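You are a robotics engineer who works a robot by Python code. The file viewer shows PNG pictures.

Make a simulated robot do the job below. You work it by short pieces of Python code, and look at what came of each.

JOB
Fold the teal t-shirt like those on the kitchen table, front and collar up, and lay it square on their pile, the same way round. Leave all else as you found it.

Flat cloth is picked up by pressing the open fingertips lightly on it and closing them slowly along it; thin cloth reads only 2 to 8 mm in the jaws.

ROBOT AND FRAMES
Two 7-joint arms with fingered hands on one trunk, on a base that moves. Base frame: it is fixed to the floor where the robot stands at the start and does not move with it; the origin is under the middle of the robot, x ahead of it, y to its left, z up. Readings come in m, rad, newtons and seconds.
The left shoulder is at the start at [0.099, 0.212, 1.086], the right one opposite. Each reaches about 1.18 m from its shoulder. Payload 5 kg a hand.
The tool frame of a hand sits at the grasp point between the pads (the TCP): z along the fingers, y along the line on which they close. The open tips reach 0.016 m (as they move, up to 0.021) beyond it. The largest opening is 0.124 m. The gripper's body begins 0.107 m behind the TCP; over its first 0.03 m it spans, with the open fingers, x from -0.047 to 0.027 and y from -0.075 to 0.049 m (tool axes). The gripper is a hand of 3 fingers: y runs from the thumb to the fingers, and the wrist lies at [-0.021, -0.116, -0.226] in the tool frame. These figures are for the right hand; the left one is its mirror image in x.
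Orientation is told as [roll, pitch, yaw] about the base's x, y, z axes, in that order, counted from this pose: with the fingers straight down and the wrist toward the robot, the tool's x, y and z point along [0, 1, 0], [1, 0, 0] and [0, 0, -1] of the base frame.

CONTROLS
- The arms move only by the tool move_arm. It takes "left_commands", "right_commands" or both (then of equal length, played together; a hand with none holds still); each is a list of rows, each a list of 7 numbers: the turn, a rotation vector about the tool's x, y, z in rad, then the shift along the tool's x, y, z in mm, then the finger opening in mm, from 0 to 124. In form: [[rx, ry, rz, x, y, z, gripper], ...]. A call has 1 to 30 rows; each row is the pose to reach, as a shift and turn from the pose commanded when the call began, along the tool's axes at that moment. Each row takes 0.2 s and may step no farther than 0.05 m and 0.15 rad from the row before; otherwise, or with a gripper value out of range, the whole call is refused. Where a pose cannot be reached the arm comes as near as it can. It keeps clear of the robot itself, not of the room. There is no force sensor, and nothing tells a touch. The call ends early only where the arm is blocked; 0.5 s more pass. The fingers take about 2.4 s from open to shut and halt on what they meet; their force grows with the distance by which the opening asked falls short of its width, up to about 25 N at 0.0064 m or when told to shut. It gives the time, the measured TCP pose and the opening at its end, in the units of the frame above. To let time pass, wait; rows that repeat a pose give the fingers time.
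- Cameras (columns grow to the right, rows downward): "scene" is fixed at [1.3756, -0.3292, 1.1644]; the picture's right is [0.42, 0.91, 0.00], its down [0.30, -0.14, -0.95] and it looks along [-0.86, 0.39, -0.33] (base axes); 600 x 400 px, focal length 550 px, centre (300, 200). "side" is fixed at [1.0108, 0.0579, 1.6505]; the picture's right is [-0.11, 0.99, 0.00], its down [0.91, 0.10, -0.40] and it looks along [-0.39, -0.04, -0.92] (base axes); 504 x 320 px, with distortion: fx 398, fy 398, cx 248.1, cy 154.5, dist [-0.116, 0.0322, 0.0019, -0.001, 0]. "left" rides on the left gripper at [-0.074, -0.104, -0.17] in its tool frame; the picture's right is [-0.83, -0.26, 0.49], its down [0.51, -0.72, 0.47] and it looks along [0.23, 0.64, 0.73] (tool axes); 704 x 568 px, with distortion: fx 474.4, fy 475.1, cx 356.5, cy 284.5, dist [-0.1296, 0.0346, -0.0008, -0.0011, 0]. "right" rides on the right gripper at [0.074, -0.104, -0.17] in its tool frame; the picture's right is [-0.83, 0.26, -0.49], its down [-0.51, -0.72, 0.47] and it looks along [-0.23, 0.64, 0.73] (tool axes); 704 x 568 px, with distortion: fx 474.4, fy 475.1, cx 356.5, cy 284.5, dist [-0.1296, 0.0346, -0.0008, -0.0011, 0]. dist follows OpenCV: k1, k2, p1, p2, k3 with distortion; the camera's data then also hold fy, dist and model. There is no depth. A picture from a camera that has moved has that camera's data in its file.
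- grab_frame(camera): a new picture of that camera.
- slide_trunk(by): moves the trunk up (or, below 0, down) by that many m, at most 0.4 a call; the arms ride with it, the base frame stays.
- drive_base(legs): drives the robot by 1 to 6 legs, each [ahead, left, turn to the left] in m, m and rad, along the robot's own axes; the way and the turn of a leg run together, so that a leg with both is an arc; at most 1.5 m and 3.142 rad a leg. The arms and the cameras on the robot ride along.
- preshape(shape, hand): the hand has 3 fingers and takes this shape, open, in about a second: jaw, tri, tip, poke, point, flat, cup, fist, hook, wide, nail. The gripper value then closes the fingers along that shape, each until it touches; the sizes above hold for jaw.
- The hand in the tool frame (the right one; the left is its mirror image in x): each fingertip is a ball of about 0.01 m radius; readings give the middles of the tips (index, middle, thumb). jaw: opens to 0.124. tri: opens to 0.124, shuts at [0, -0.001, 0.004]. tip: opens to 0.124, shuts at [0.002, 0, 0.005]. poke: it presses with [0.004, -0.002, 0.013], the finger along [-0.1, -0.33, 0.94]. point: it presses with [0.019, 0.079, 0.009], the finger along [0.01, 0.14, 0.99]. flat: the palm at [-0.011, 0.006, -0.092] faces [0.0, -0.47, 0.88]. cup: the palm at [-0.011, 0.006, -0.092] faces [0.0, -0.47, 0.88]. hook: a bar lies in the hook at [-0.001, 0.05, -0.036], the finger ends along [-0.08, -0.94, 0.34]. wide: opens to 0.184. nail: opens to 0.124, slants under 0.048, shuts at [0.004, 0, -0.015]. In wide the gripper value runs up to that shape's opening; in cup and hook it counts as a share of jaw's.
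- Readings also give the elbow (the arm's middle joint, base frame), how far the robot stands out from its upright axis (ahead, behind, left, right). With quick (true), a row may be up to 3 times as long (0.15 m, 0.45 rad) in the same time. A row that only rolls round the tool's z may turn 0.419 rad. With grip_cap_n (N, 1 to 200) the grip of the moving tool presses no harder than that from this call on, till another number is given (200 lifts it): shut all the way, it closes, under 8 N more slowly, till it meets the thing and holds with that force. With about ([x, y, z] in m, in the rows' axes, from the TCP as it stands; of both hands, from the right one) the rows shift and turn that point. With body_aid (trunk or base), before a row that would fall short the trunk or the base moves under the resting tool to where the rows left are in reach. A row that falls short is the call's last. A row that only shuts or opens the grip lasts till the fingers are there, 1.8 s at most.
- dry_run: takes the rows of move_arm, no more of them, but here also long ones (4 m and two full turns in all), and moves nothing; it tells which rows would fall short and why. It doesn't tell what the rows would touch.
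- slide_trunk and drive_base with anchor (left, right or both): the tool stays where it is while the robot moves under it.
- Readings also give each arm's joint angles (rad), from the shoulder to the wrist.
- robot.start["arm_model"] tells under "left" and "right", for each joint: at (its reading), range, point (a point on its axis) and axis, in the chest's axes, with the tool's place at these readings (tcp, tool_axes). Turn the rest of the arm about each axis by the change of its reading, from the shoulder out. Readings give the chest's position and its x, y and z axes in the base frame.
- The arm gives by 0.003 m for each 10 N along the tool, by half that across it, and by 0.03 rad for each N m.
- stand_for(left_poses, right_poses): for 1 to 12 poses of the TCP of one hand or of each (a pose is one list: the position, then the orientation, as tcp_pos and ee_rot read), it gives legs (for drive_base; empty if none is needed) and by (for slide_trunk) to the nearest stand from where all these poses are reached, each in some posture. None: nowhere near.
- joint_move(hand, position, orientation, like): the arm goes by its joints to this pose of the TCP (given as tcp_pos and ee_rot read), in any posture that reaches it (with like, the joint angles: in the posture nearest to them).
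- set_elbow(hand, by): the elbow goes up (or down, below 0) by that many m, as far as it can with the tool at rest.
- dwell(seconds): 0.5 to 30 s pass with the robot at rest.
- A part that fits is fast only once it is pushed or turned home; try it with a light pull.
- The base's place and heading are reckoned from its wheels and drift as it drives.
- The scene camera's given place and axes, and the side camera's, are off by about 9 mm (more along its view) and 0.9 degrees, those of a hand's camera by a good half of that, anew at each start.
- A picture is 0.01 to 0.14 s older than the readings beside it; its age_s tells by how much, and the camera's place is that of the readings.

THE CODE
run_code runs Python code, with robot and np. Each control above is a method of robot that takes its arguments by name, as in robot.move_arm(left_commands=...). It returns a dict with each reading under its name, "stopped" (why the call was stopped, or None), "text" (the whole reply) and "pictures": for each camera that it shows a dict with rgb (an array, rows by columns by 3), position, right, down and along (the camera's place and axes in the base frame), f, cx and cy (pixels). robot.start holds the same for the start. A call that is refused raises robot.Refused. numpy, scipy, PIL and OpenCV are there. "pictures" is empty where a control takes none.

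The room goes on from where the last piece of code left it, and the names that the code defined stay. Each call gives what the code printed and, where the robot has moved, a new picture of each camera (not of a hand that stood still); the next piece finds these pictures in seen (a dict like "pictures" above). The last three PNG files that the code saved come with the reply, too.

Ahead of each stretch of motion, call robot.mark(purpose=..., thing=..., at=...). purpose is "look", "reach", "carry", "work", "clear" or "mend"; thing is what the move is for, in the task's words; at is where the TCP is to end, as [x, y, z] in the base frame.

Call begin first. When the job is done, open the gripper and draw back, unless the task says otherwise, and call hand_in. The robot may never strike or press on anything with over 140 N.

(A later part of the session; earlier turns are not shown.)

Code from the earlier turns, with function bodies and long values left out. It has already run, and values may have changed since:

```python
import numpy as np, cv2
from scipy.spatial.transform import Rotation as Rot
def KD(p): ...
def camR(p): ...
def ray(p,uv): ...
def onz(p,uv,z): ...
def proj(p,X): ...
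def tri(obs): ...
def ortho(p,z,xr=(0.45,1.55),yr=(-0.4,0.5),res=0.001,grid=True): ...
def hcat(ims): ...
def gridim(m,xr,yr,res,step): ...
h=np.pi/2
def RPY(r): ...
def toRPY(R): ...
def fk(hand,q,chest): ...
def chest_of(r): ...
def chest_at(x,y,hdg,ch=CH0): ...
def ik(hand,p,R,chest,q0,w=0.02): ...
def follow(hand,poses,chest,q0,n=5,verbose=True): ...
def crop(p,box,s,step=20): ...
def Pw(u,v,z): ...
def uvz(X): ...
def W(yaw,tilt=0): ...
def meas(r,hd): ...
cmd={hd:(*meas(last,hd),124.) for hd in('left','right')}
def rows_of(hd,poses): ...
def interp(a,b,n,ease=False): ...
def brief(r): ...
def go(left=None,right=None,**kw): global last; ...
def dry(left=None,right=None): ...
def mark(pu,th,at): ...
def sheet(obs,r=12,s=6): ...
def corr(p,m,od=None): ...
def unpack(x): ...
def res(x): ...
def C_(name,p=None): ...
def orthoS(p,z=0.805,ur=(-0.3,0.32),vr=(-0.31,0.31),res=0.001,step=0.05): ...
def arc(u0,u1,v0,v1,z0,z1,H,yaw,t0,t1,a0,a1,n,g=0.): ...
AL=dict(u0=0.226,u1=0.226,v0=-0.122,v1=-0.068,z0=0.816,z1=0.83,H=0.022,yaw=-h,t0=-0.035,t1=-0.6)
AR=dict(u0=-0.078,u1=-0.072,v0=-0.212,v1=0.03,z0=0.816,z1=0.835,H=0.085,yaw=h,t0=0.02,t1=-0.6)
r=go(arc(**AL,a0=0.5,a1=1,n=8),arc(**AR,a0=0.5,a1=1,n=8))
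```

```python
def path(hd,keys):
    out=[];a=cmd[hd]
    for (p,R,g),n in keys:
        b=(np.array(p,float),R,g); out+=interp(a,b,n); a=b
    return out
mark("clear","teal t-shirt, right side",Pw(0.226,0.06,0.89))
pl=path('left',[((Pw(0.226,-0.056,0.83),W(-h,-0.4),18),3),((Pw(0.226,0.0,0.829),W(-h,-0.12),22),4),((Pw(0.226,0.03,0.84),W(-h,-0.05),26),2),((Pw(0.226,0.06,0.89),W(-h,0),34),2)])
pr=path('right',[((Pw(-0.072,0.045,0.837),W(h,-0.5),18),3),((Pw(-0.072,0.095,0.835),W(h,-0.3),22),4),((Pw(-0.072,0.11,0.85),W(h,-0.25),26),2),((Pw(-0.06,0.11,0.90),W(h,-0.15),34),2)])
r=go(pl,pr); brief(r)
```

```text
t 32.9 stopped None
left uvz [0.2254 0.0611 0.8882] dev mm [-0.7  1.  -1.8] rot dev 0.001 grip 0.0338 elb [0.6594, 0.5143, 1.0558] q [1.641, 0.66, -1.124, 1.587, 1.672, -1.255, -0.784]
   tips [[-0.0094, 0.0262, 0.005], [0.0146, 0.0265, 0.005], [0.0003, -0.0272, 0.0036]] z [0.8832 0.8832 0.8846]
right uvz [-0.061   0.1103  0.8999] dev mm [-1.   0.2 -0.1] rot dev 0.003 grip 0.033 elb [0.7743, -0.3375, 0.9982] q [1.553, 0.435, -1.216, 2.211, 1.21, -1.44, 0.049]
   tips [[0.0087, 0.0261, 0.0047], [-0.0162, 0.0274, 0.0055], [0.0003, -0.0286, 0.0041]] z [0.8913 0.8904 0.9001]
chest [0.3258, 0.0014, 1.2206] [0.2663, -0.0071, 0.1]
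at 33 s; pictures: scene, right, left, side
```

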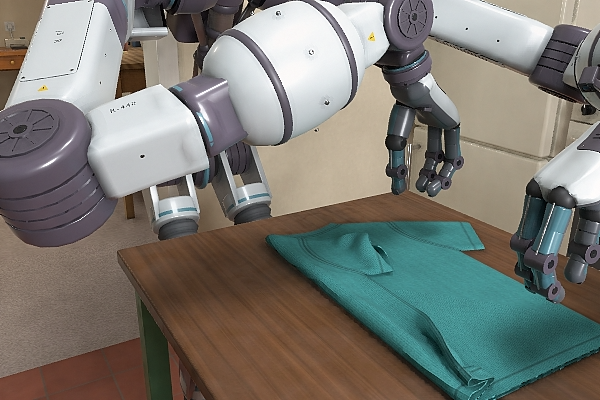

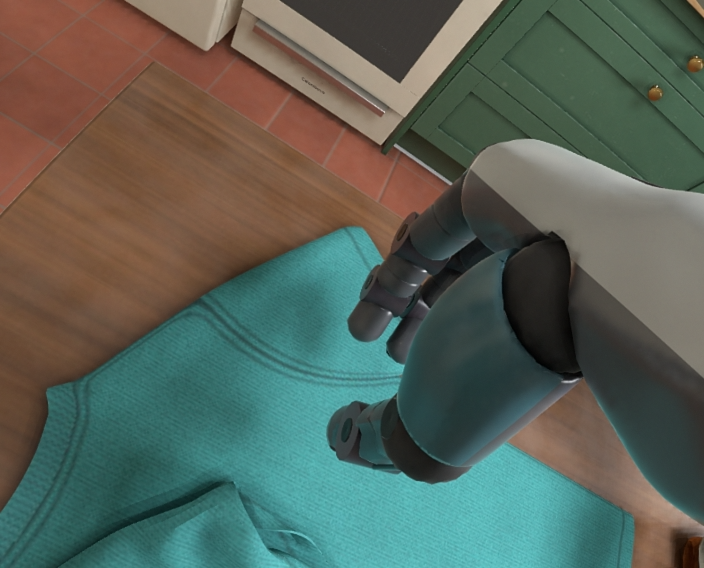

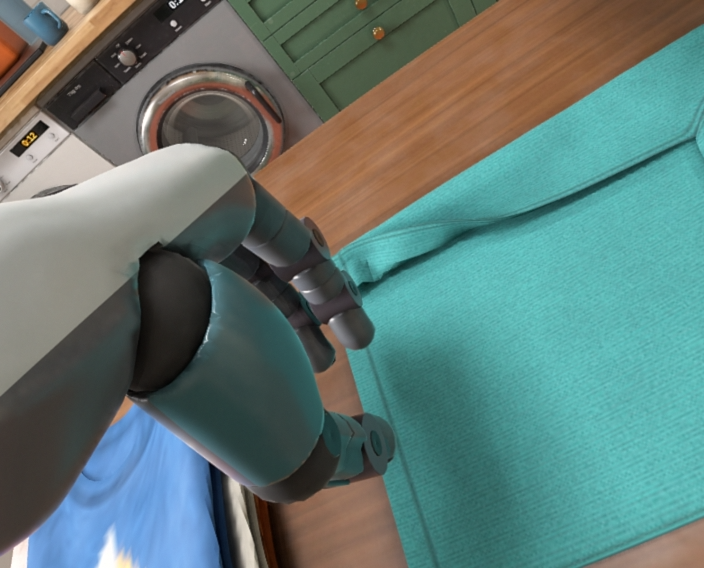

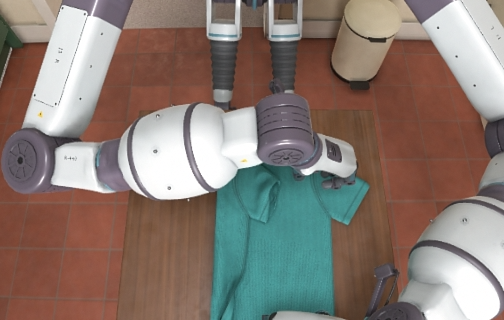

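```python
crop(seen['scene'],(250,200,550,400),5).save('a.png')
hcat([orthoS(C_('side')),orthoS(C_('left')),orthoS(C_('scene'))]).save('c.png')
hcat([crop(seen['left'],(320,170,540,330),4),crop(seen['scene'],(410,310,520,400),8)]).save('b.png')
```

```text
at 33 s; pictures: a.png, c.png, b.png
```

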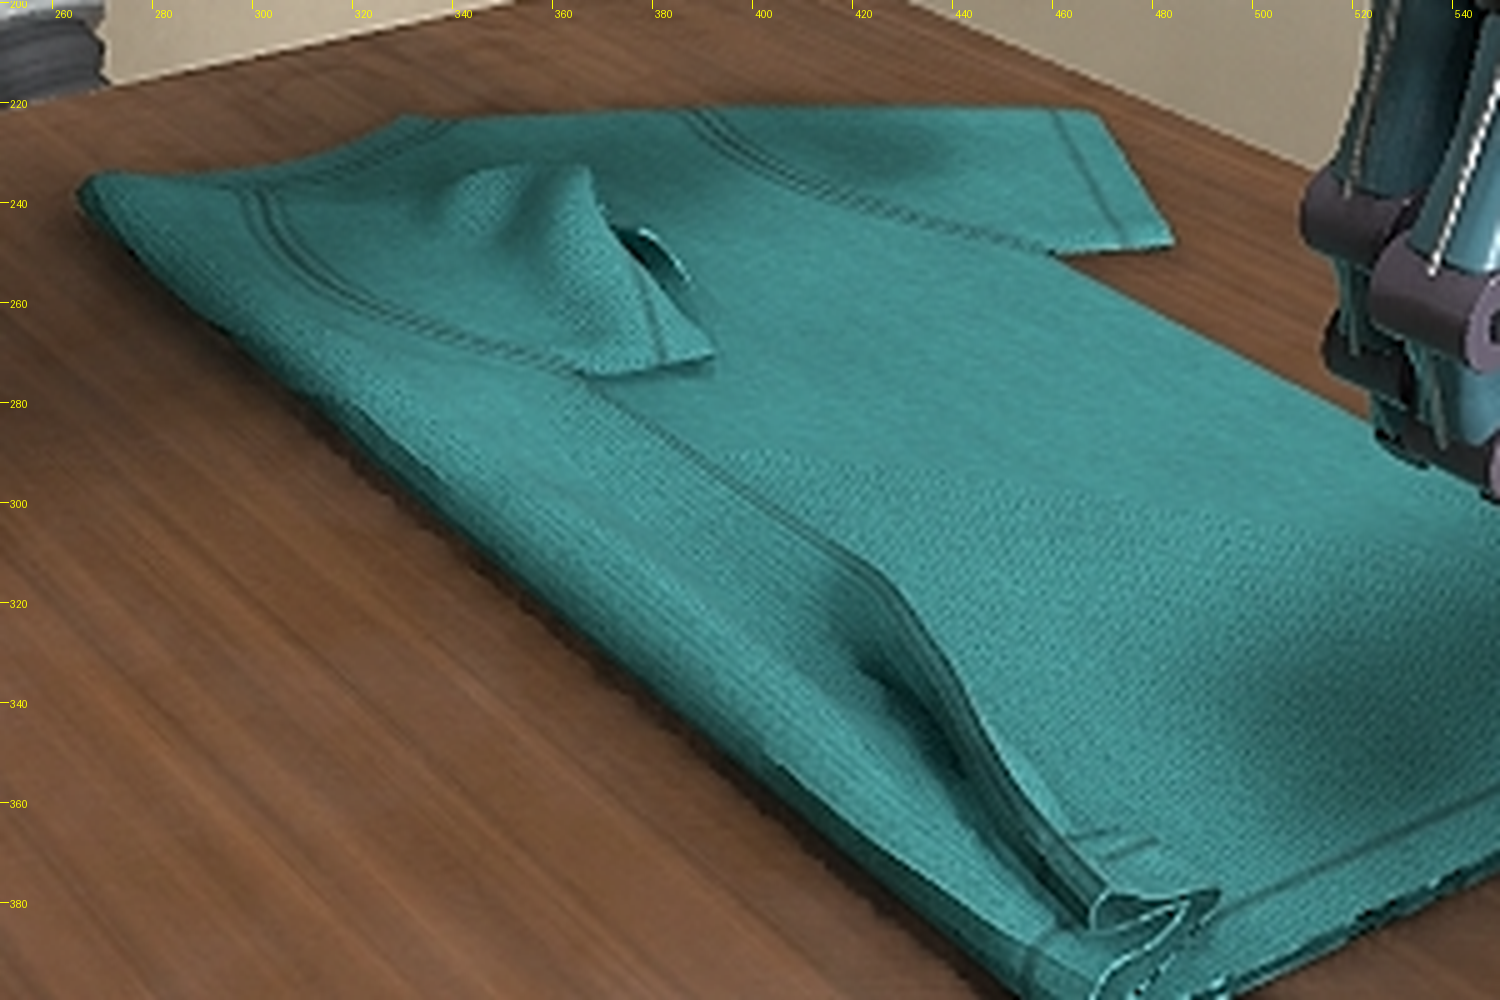

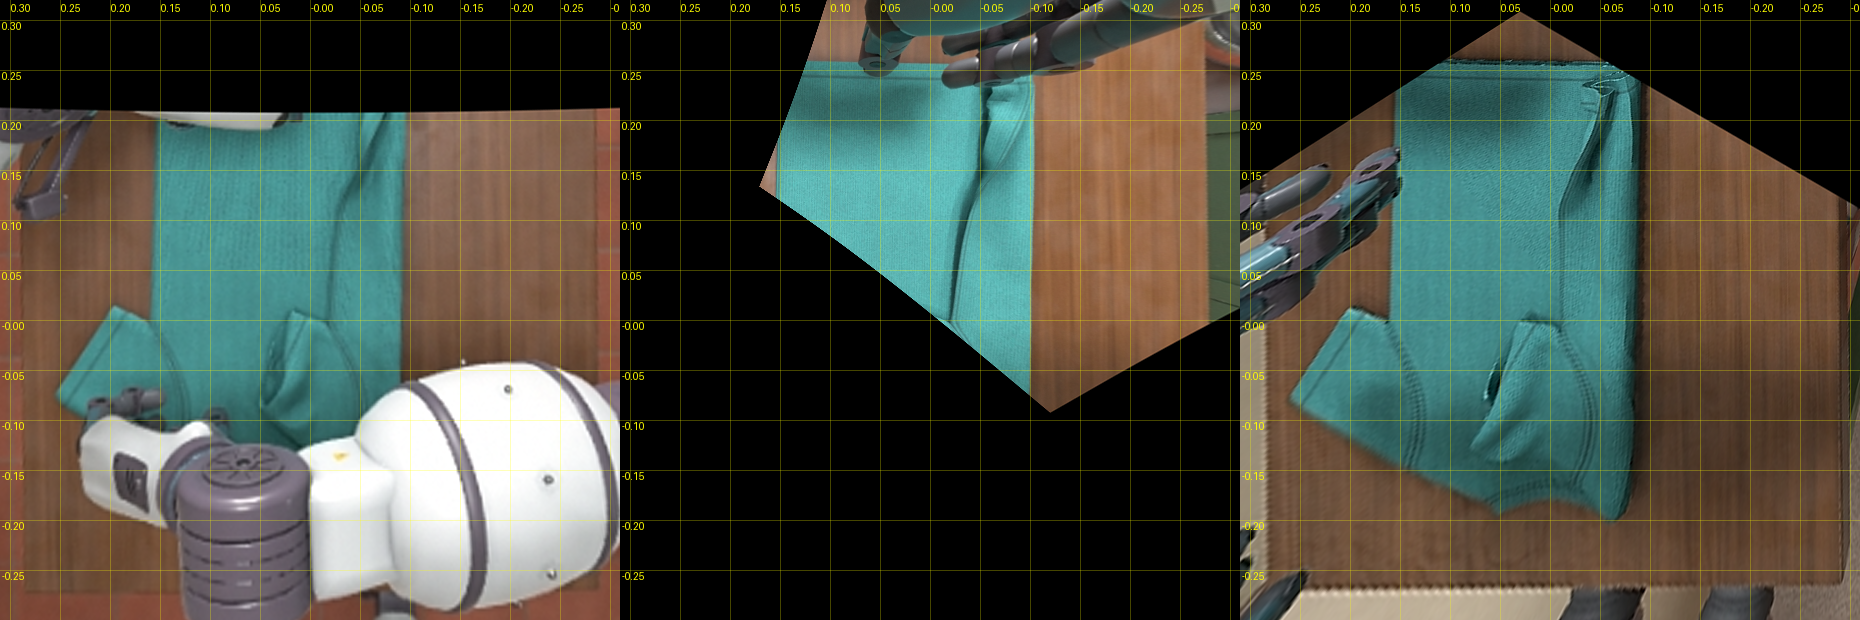

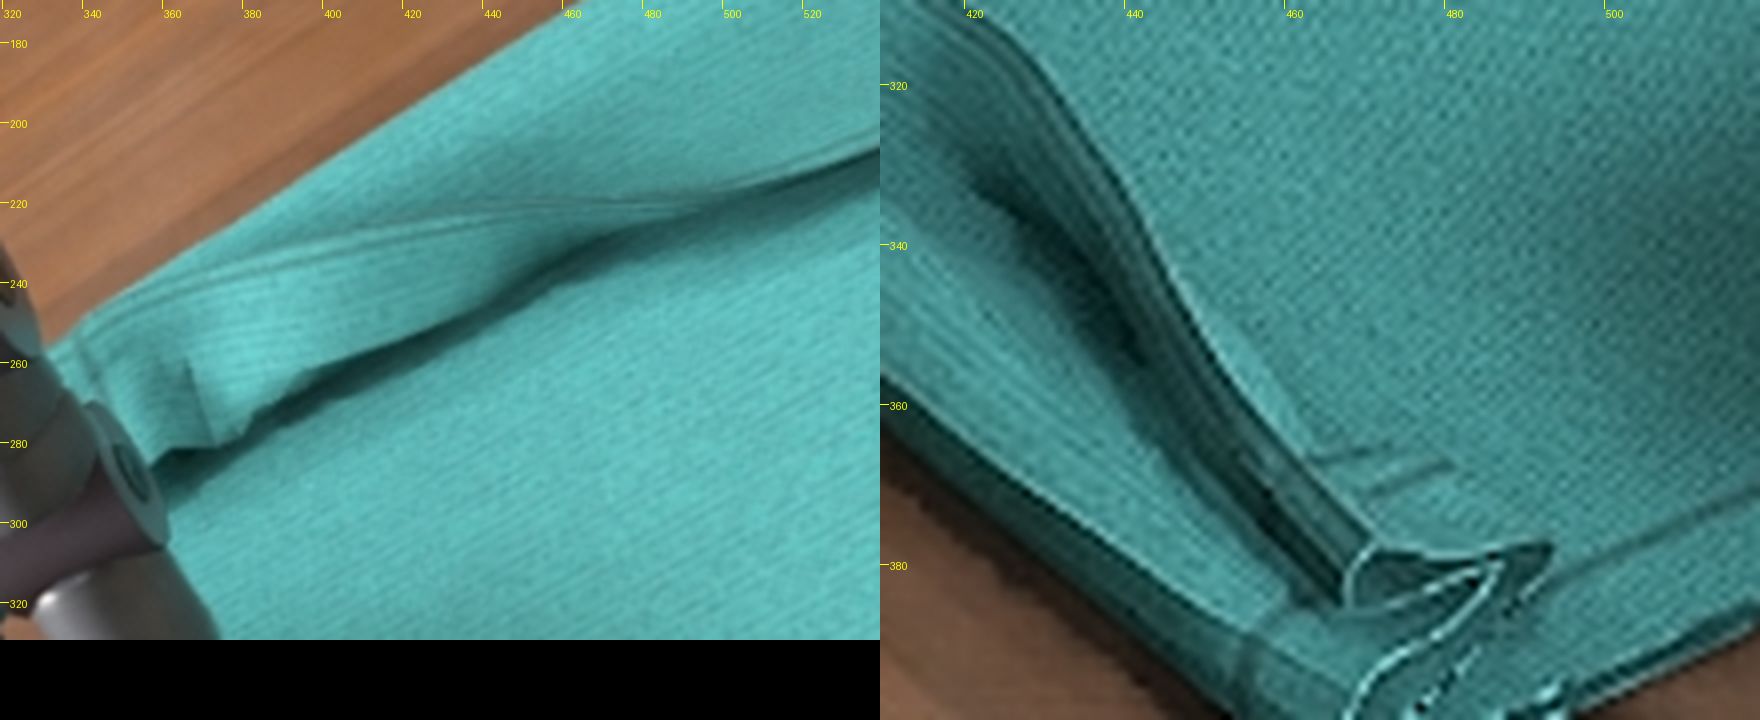

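```python
def T3(**kw):
    X,e=tri([(C_(k),uv) for k,uv in kw.items()]); return uvz(X),e
print('cuff top',T3(scene=(367,232),right=(236,482)))
print('cuff lower layer',T3(scene=(378,245),right=(290,531)))
print('cuff bottom',T3(scene=(393,270),side=(267,222)))
print('margin edge',T3(scene=(470,378),left=(336,254)))
print('crease bump',T3(scene=(481,367),left=(372,281)))
print('edge mid',T3(scene=(425,313),left=(510,219)))
hcat([crop(seen['side'],(200,150,320,320),6),crop(seen['right'],(60,440,360,568),3)]).save('a.png')
```

```text
cuff top (array([-0.0847,  0.0494,  0.8289]), [0.0015, 0.0015])
cuff lower layer (array([-0.0452,  0.0391,  0.8249]), [0.0006, 0.0006])
cuff bottom (array([0.0108, 0.0213, 0.8131]), [0.0003, 0.0003])
margin edge (array([ 0.2368, -0.0765,  0.8258]), [0.0049, 0.0049])
crease bump (array([ 0.2219, -0.0442,  0.8166]), [0.0051, 0.0051])
edge mid (array([ 0.1221, -0.0255,  0.8204]), [0.0031, 0.0031])
at 33 s; pictures: a.png
```

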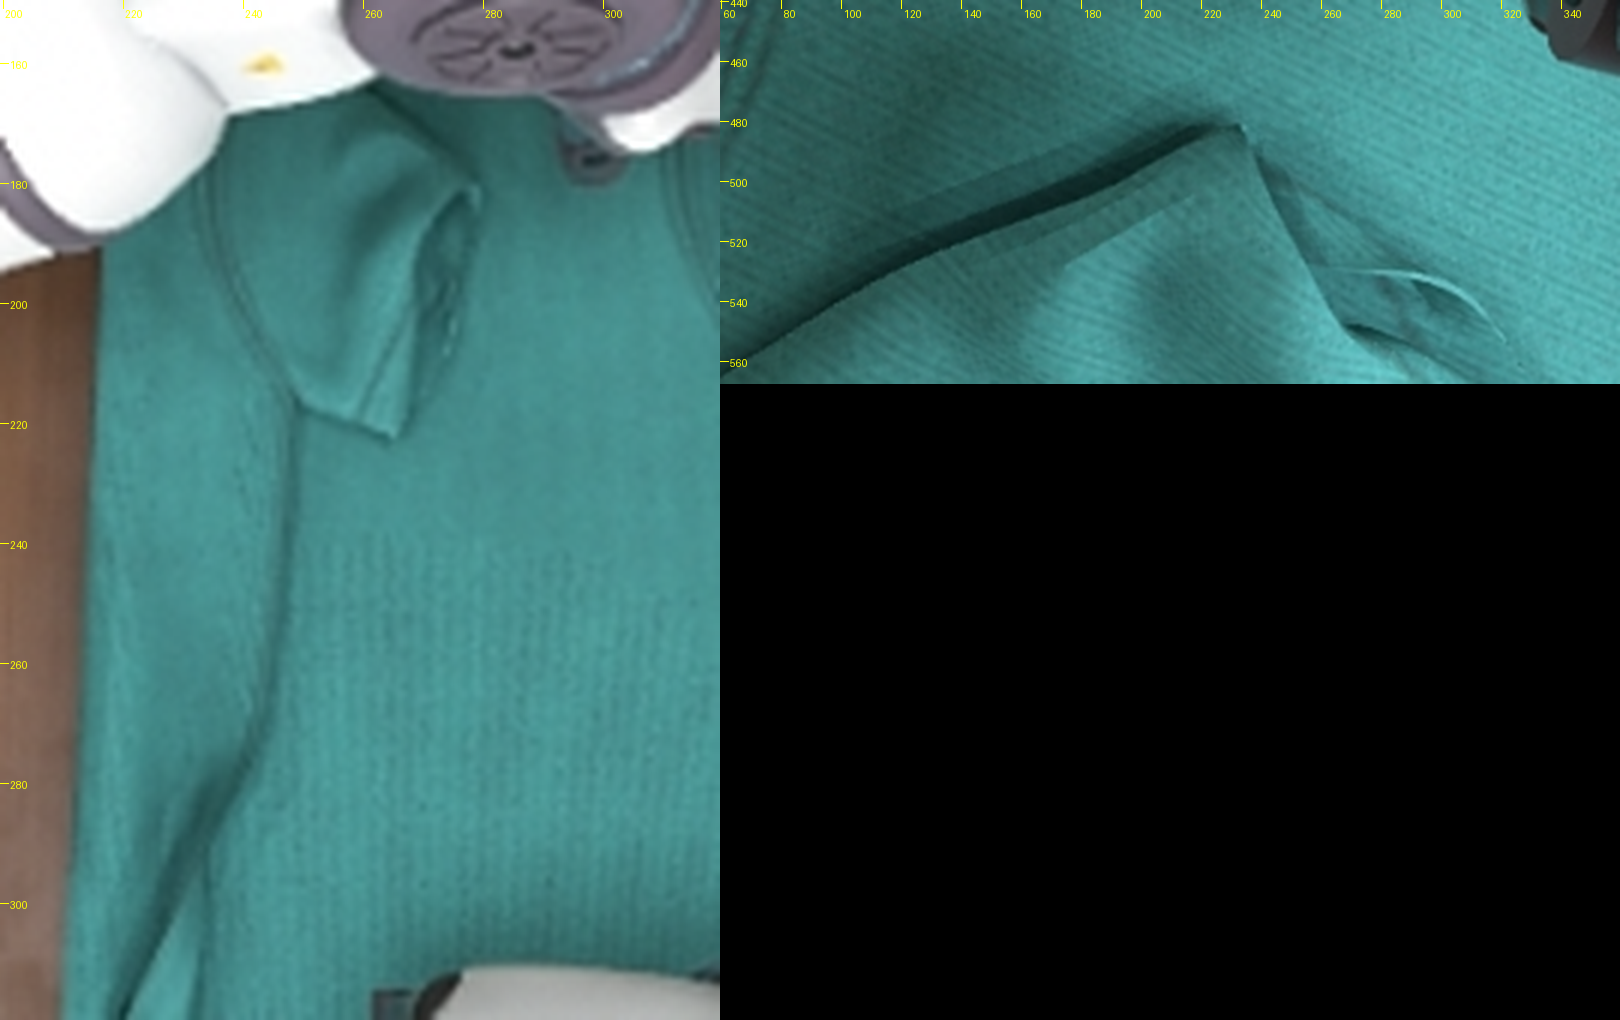

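```python
mark("mend","teal t-shirt, stroke the bent-back edge and cuff flat",Pw(0.215,0.03,0.835))
pl=path('left',[((Pw(0.218,-0.055,0.875),W(-h,0.2),34),4),((Pw(0.215,-0.078,0.852),W(-h,0.25),34),1),((Pw(0.215,-0.078,0.837),W(-h,0.25),34),1),((Pw(0.217,-0.03,0.835),W(-h,0.25),34),4),((Pw(0.22,0.015,0.831),W(-h,0.25),34),4),((Pw(0.22,0.04,0.845),W(-h,0.2),34),2),((Pw(0.19,0.09,0.90),W(-h,0.1),34),2)])
pr=path('right',[((Pw(-0.078,-0.015,0.88),W(h,-0.3),34),4),((Pw(-0.082,-0.035,0.855),W(h,-0.3),34),1),((Pw(-0.082,-0.03,0.838),W(h,-0.3),34),1),((Pw(-0.08,0.015,0.835),W(h,-0.3),34),4),((Pw(-0.078,0.055,0.834),W(h,-0.3),34),4),((Pw(-0.076,0.075,0.848),W(h,-0.25),34),2),((Pw(-0.06,0.08,0.90),W(h,-0.1),34),2)])
r=go(pl,pr); brief(r)
```

```text
t 37.5 stopped None
left uvz [0.1904 0.0881 0.9021] dev mm [ 0.6 -1.8  2.1] rot dev 0.002 grip 0.0338 elb [0.6471, 0.5425, 1.0784] q [1.682, 0.731, -1.171, 1.709, 1.634, -1.304, -0.691]
   tips [[-0.0088, 0.0265, 0.005], [0.0146, 0.0265, 0.005], [0.0001, -0.0282, 0.0032]] z [0.8944 0.8944 0.9018]
right uvz [-0.0611  0.0807  0.8992] dev mm [-1.1  0.6 -0.8] rot dev 0.005 grip 0.0335 elb [0.7539, -0.3799, 0.992] q [1.51, 0.527, -1.175, 2.26, 1.229, -1.391, -0.005]
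   tips [[0.0087, 0.0261, 0.0047], [-0.0162, 0.0274, 0.0055], [0.0003, -0.0286, 0.0041]] z [0.8918 0.891  0.8981]
chest [0.326, 0.0007, 1.2205] [0.2663, -0.0071, 0.1]
at 38 s; pictures: scene, right, left, side
```

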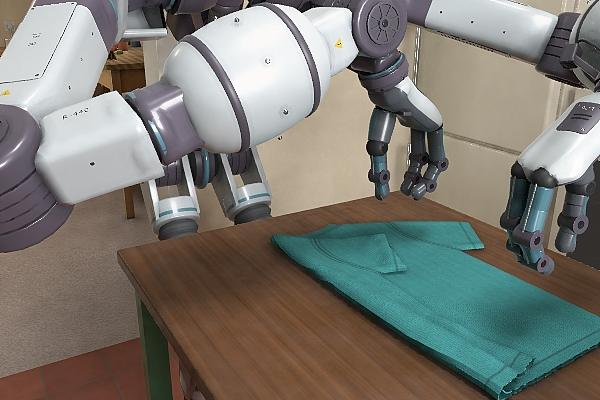

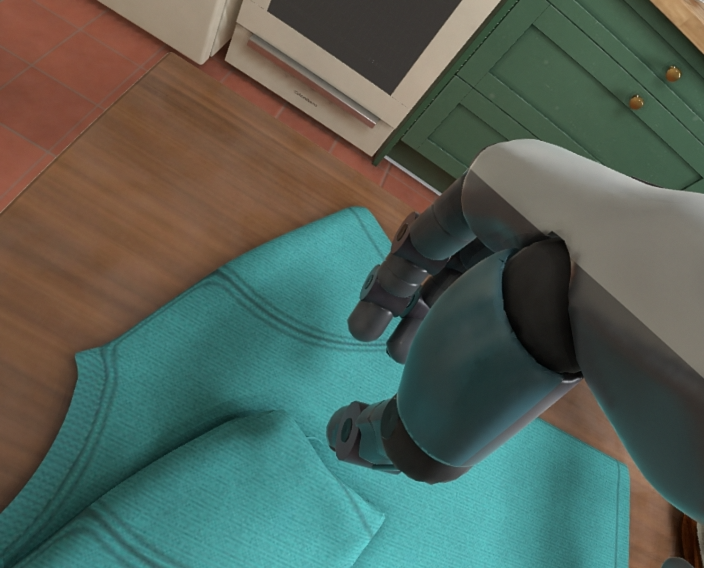

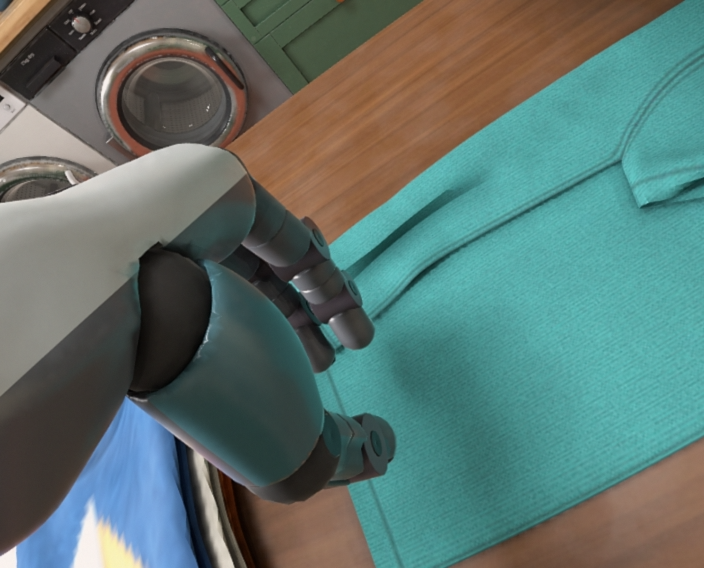

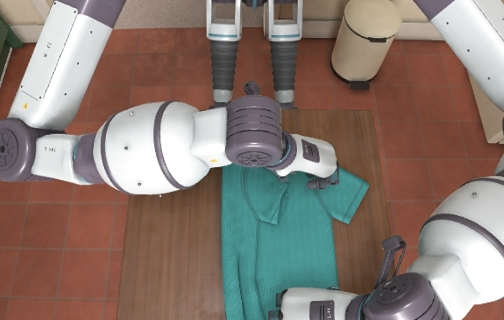

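```python
crop(seen['scene'],(250,200,600,400),5).save('a.png')
hcat([orthoS(C_('side')),orthoS(C_('left')),orthoS(C_('right'))]).save('c.png')
orthoS(C_('scene'),z=0.808,res=0.0007).save('b.png')
```

```text
at 38 s; pictures: a.png, c.png, b.png
```

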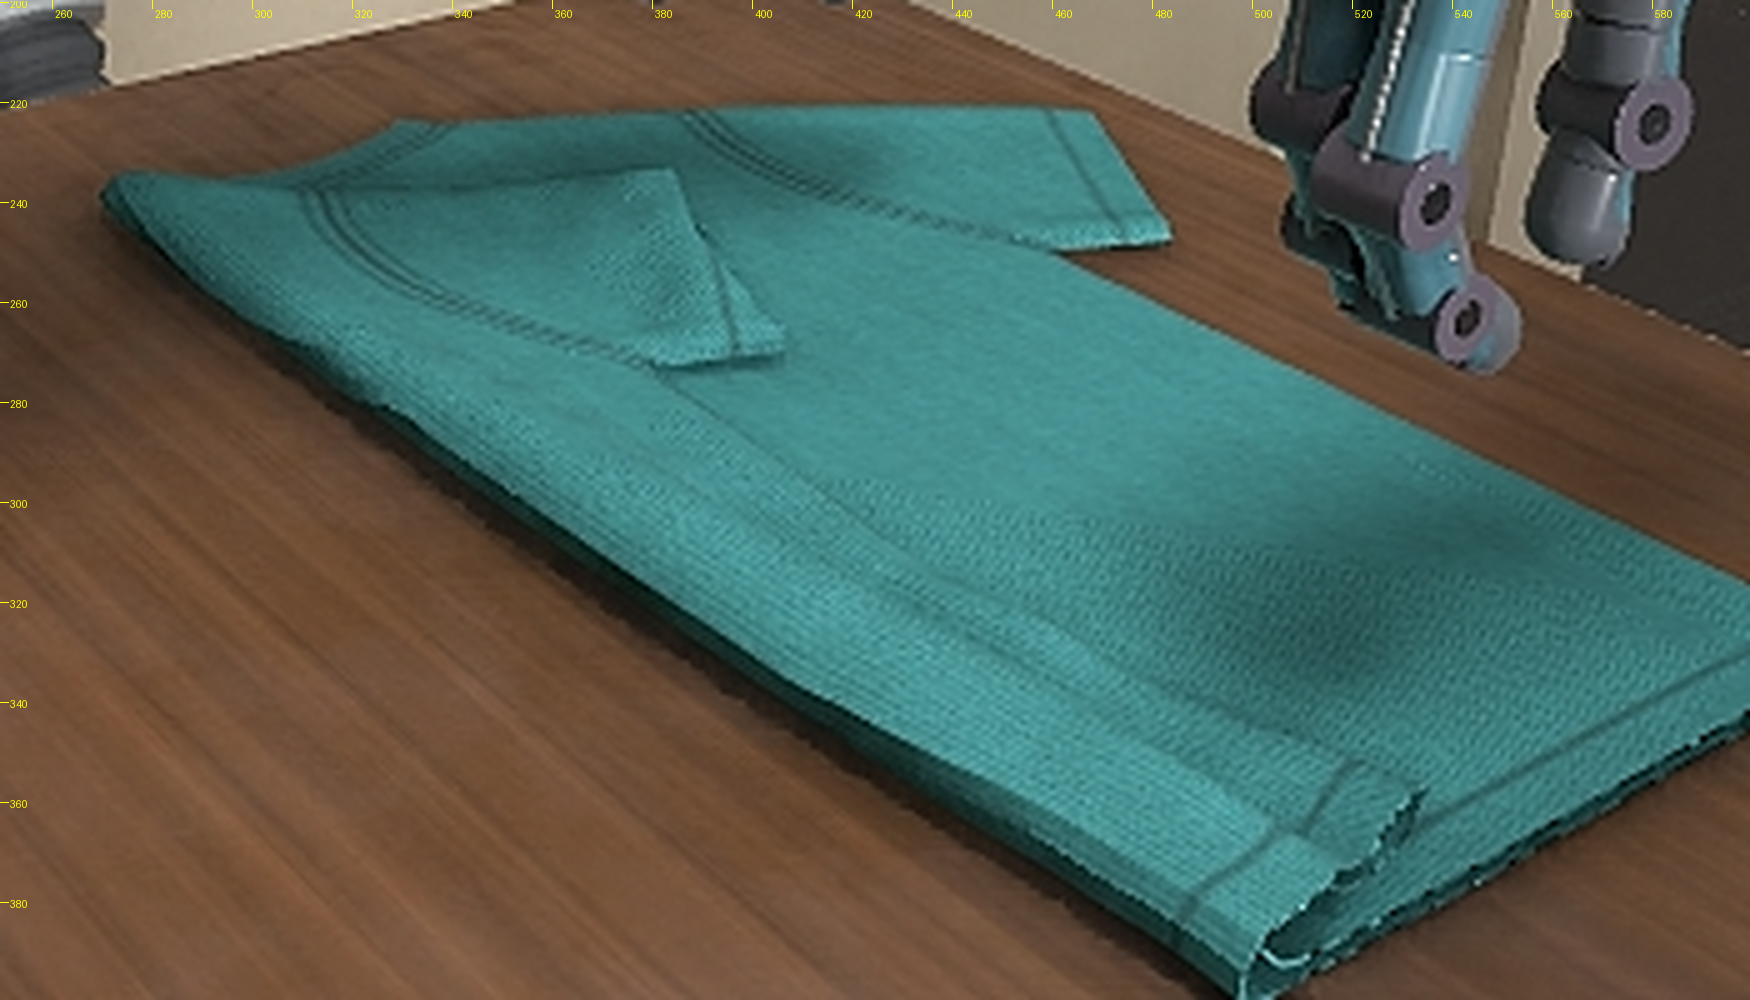

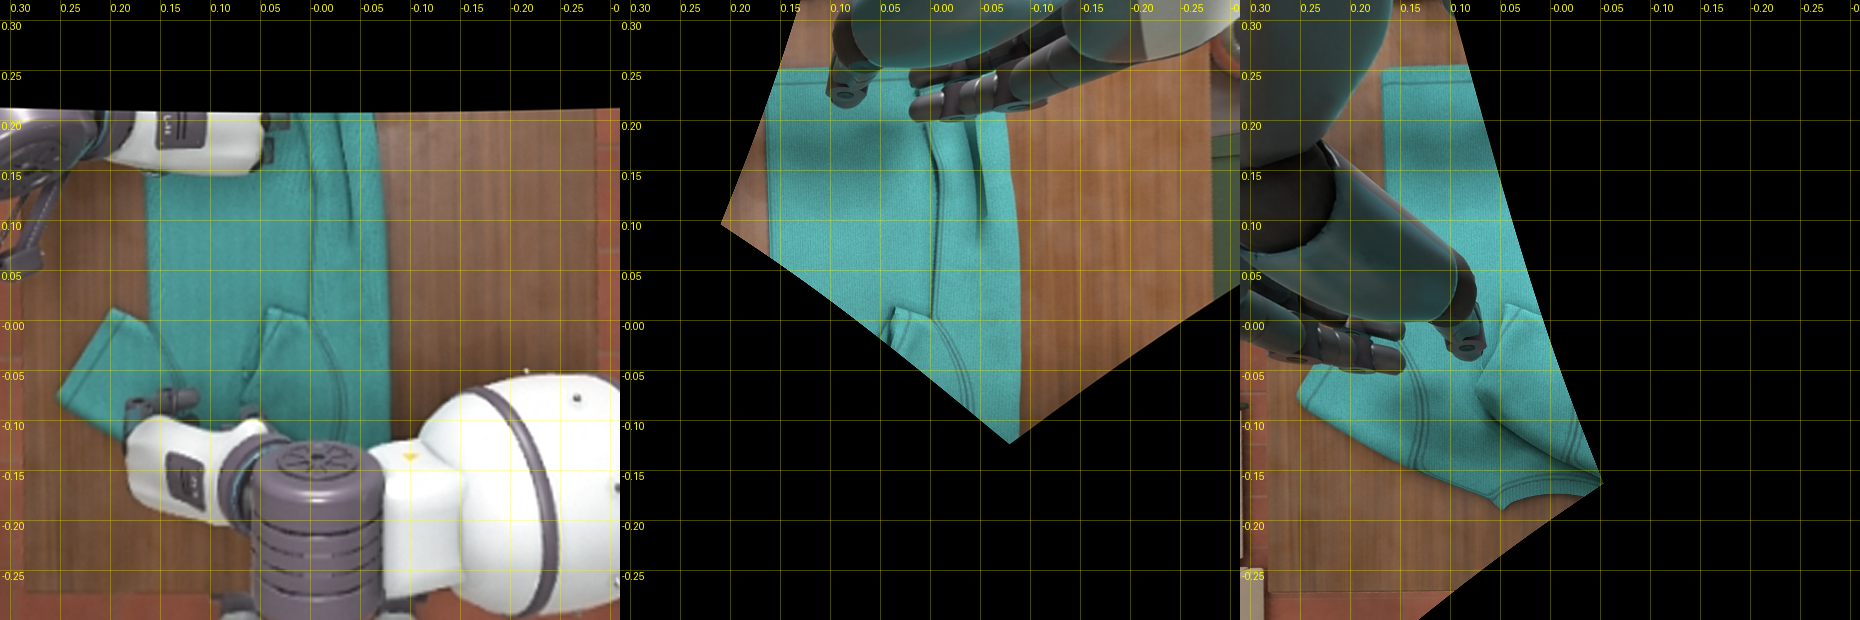

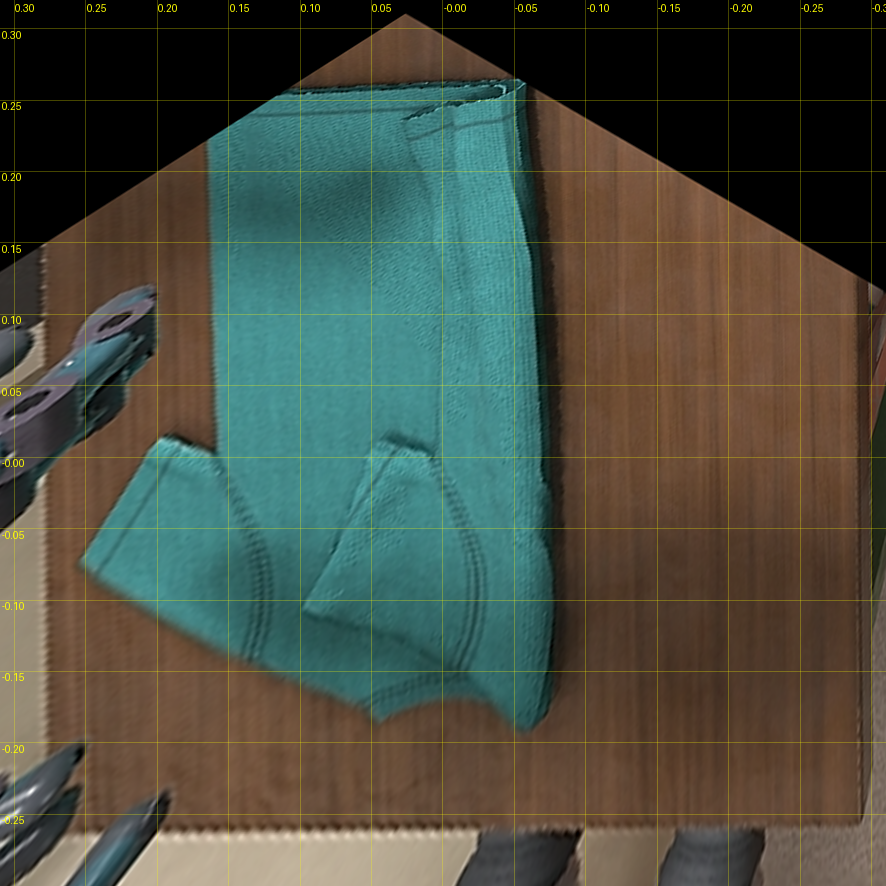

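```python
mark("mend","teal t-shirt, straighten the right fold",Pw(0.205,-0.03,0.831))
pl=path('left',[((Pw(0.205,0.02,0.855),W(-h,0.25),34),3),((Pw(0.205,0.01,0.831),W(-h,0.25),34),2),((Pw(0.205,-0.032,0.831),W(-h,0.25),34),5),((Pw(0.205,-0.034,0.85),W(-h,0.25),34),1),((Pw(0.2,0.0,0.89),W(-h,0.15),34),2)])
pr=path('right',[((Pw(-0.05,-0.03,0.86),W(h,-0.3),34),3),((Pw(-0.05,-0.05,0.8325),W(h,-0.3),34),2),((Pw(-0.05,-0.075,0.8325),W(h,-0.3),34),5),((Pw(-0.05,-0.076,0.852),W(h,-0.3),34),1),((Pw(-0.03,-0.06,0.89),W(h,-0.15),34),2)])
r=go(pl,pr); brief(r)
```

```text
t 41.3 stopped None
left uvz [0.201  0.0005 0.8891] dev mm [ 0.9  0.6 -0.9] rot dev 0.002 grip 0.034 elb [0.6961, 0.4798, 1.0708] q [1.712, 0.557, -1.22, 1.634, 1.536, -1.314, -0.585]
   tips [[-0.0088, 0.0265, 0.005], [0.0146, 0.0265, 0.005], [0.0001, -0.0282, 0.0032]] z [0.8802 0.8802 0.8901]
right uvz [-0.0296 -0.0618  0.8899] dev mm [ 0.5 -1.8 -0.1] rot dev 0.006 grip 0.0335 elb [0.6944, -0.508, 1.0299] q [1.491, 0.836, -1.108, 2.286, 1.395, -1.344, -0.253]
   tips [[0.0087, 0.0261, 0.0047], [-0.0162, 0.0274, 0.0055], [0.0003, -0.0286, 0.0041]] z [0.8812 0.8802 0.8903]
chest [0.326, 0.0005, 1.2202] [0.2663, -0.0071, 0.1]
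at 41 s; pictures: scene, right, left, side
```

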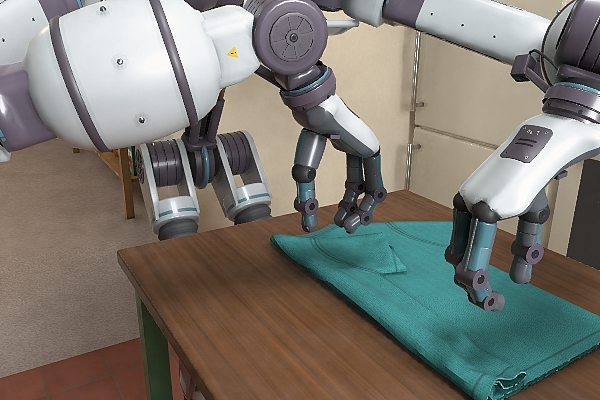

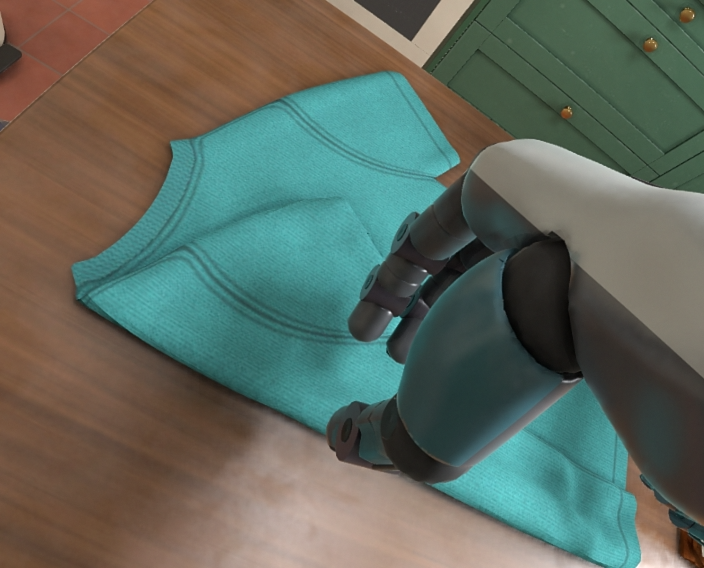

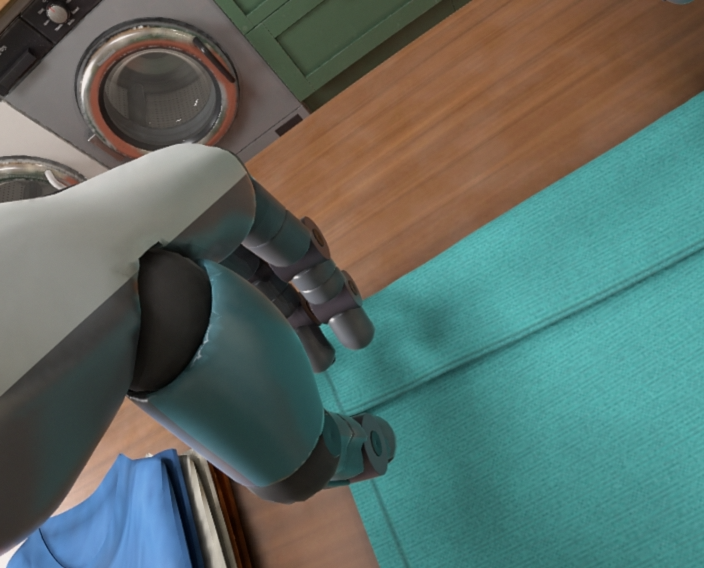

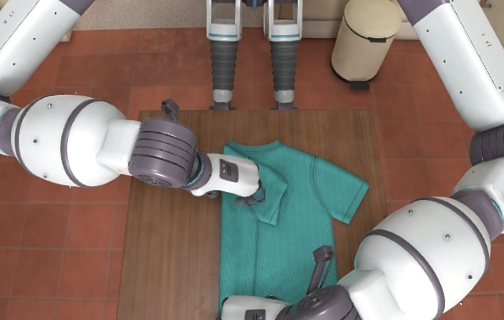

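```python
crop(seen['scene'],(250,200,600,400),4).save('a.png')
hcat([orthoS(C_('side')),orthoS(C_('scene'),z=0.808),orthoS(C_('right'))]).save('c.png')
```

```text
at 41 s; pictures: a.png, c.png
```

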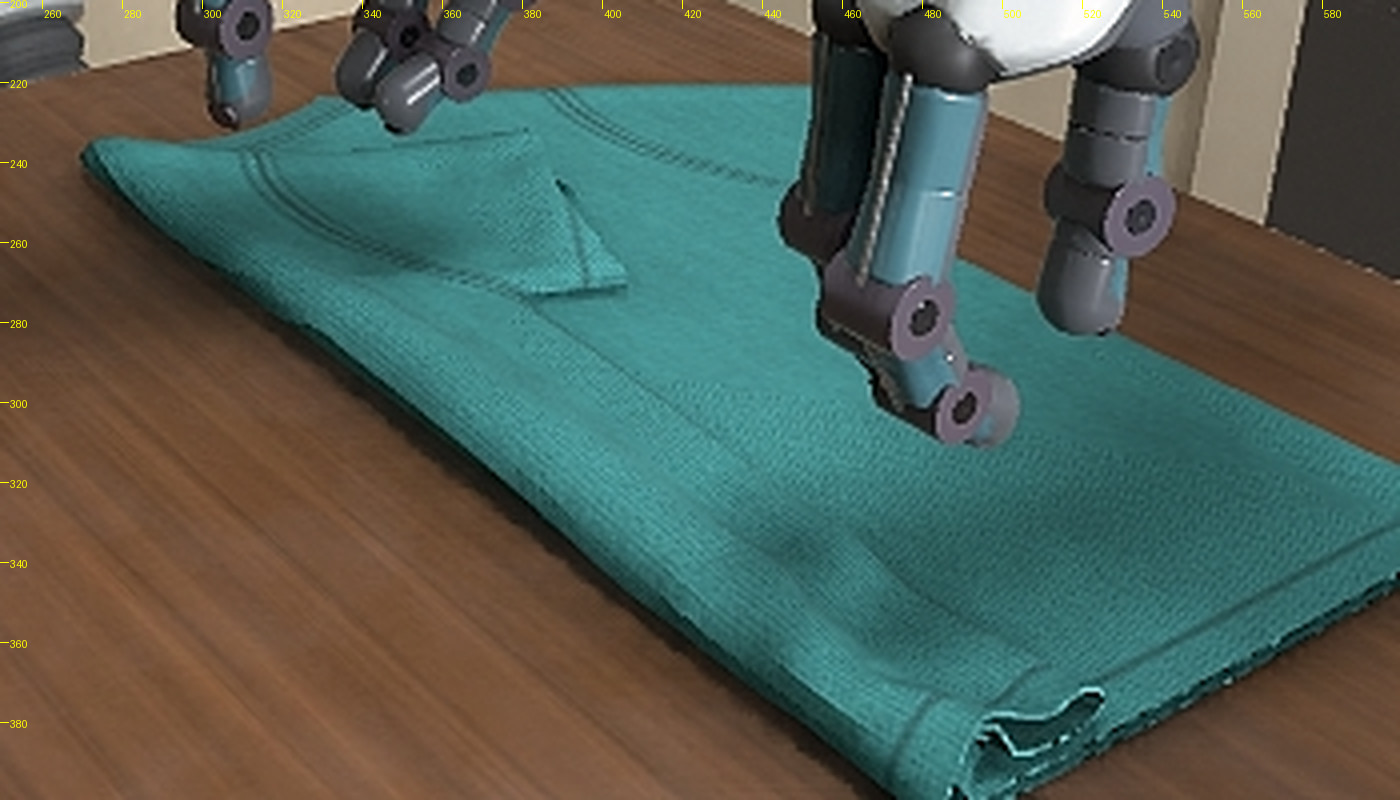

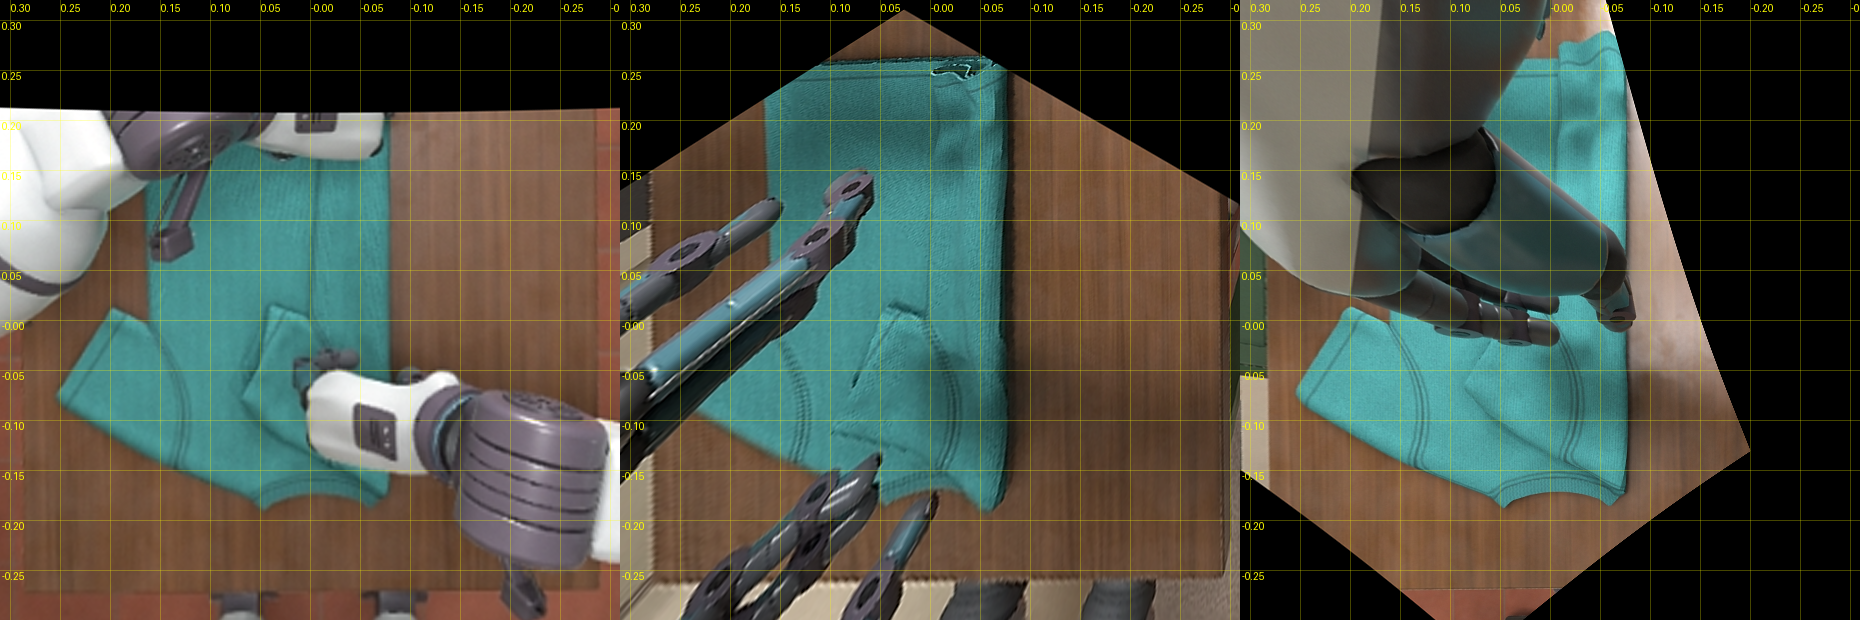

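```python
from scipy.interpolate import CubicSpline, PchipInterpolator
def spline(hd,keys):
    # keys: [((p,R,g),n)], a flowing path through them
    ts=np.r_[0,np.cumsum([n for _,n in keys])]; ks=[cmd[hd]]+[k for k,_ in keys]
    R0_=ks[0][1]
    Y=np.array([np.r_[k[0],Rot.from_matrix(k[1]@R0_.T).as_rotvec(),k[2]] for k in ks])
    f=PchipInterpolator(ts,Y)
    return [(y[:3],Rot.from_rotvec(y[3:6]).as_matrix()@R0_,float(np.clip(y[6],0,124))) for y in f(np.arange(1,ts[-1]+1))]
pl=spline('left',[((Pw(0.17,0.18,0.91),W(-h,0.05),34),5),((Pw(0.03,0.225,0.90),W(-h,0),32),4),((Pw(-0.069,0.22,0.86),W(-h,-0.02),30),5)])
pr=spline('right',[((Pw(0.03,-0.06,0.91),W(h,-0.1),34),5),((Pw(0.16,-0.01,0.91),W(h,0),32),4),((Pw(0.226,0.15,0.86),W(h,0.02),28),5)])
dry(pl,pr)
mark("reach","teal t-shirt, left hem corner and sleeve",Pw(0.226,0.15,0.86))
r=go(pl,pr); brief(r)
```

```text
every row is in reach
left fingertips at the last pose, as now bent (base frame): [[0.687, 0.237, 0.855], [0.711, 0.24, 0.855], [0.691, 0.293, 0.856]]
right fingertips at the last pose, as now bent (base frame): [[0.982, 0.251, 0.856], [1.006, 0.254, 0.856], [0.996, 0.198, 0.856]]
t 45.2 stopped None
left uvz [-0.0682  0.2213  0.8593] dev mm [ 0.7  1.3 -0.7] rot dev 0.003 grip 0.0319 elb [0.3787, 0.6841, 1.1389] q [1.339, 1.374, -1.101, 2.313, 1.763, -0.967, -0.815]
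   tips [[-0.0079, 0.0247, 0.0048], [0.0164, 0.0253, 0.0048], [-0.0005, -0.0269, 0.0035]] z [0.855  0.855  0.8553]
right uvz [0.2273 0.1523 0.8577] dev mm [ 1.1  2.4 -2.3] rot dev 0.003 grip 0.0292 elb [0.7994, -0.2625, 1.0132] q [1.62, 0.274, -1.141, 1.415, 1.445, -1.21, -0.613]
   tips [[0.0077, 0.0246, 0.0048], [-0.0156, 0.023, 0.0051], [-0.001, -0.0249, 0.0034]] z [0.8533 0.853  0.8539]
chest [0.3261, 0.0, 1.2201] [0.2663, -0.0071, 0.1]
at 45 s; pictures: scene, right, left, side
```

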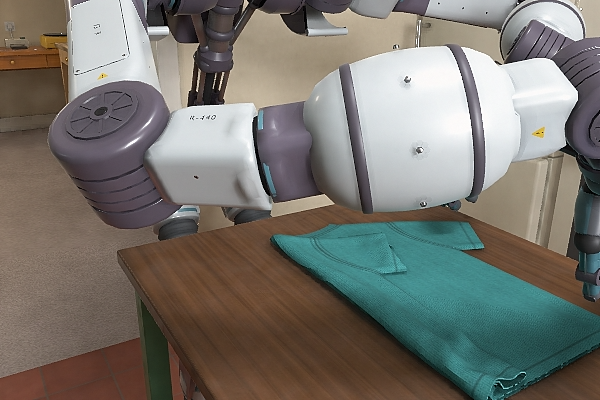

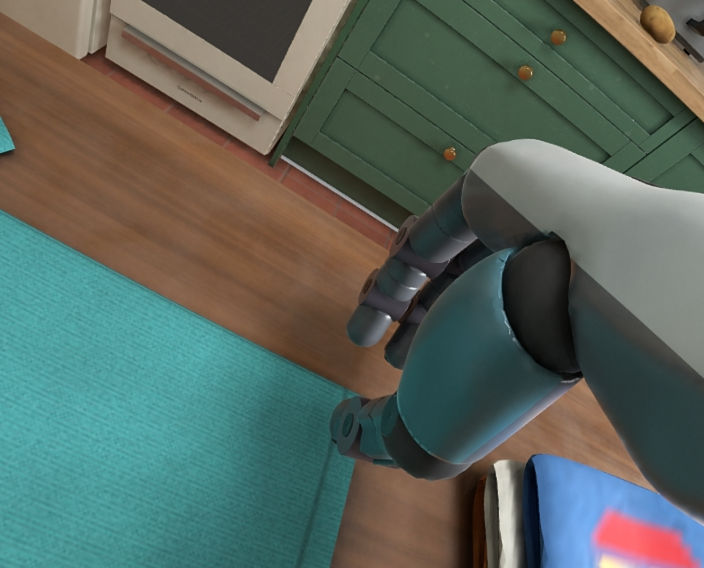

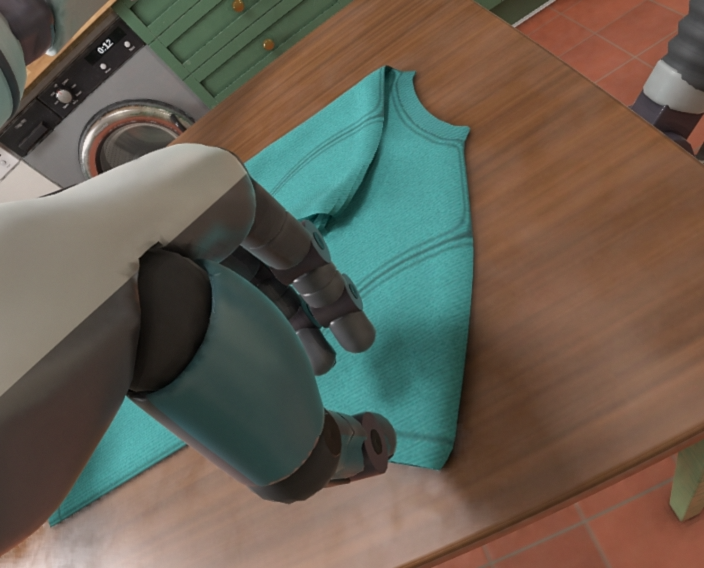

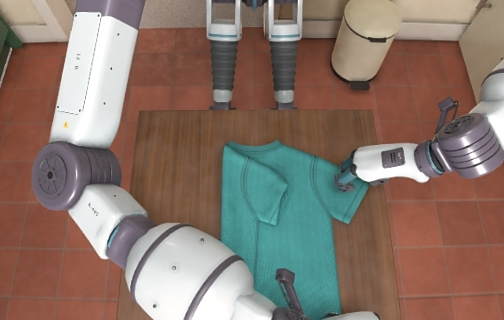

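```python
P5=dict(seen)
for uv in [(350,391),(200,313),(10,215),(354,465),(333,566)]: print('R',uv,uvz(onz(C_('right'),uv,0.804)))
for uv in [(443,469),(400,463),(470,300),(470,126),(415,72),(387,66),(50,524)]: print('L',uv,uvz(onz(C_('left'),uv,0.805)))
```

```text
R (350, 391) [0.2403 0.1715 0.804 ]
R (200, 313) [0.1455 0.169  0.804 ]
R (10, 215) [0.0394 0.1634 0.804 ]
R (354, 465) [0.2553 0.1324 0.804 ]
R (333, 566) [0.2591 0.0814 0.804 ]
L (443, 469) [-0.0802  0.2555  0.805 ]
L (400, 463) [-0.0603  0.2434  0.805 ]
L (470, 300) [-0.1296  0.1785  0.805 ]
L (470, 126) [-0.1901  0.051   0.805 ]
L (415, 72) [-0.1853 -0.0526  0.805 ]
L (387, 66) [-0.1697 -0.0898  0.805 ]
L (50, 524) [0.2417 0.1717 0.805 ]
at 45 s; pictures: none, as the robot has not moved
```

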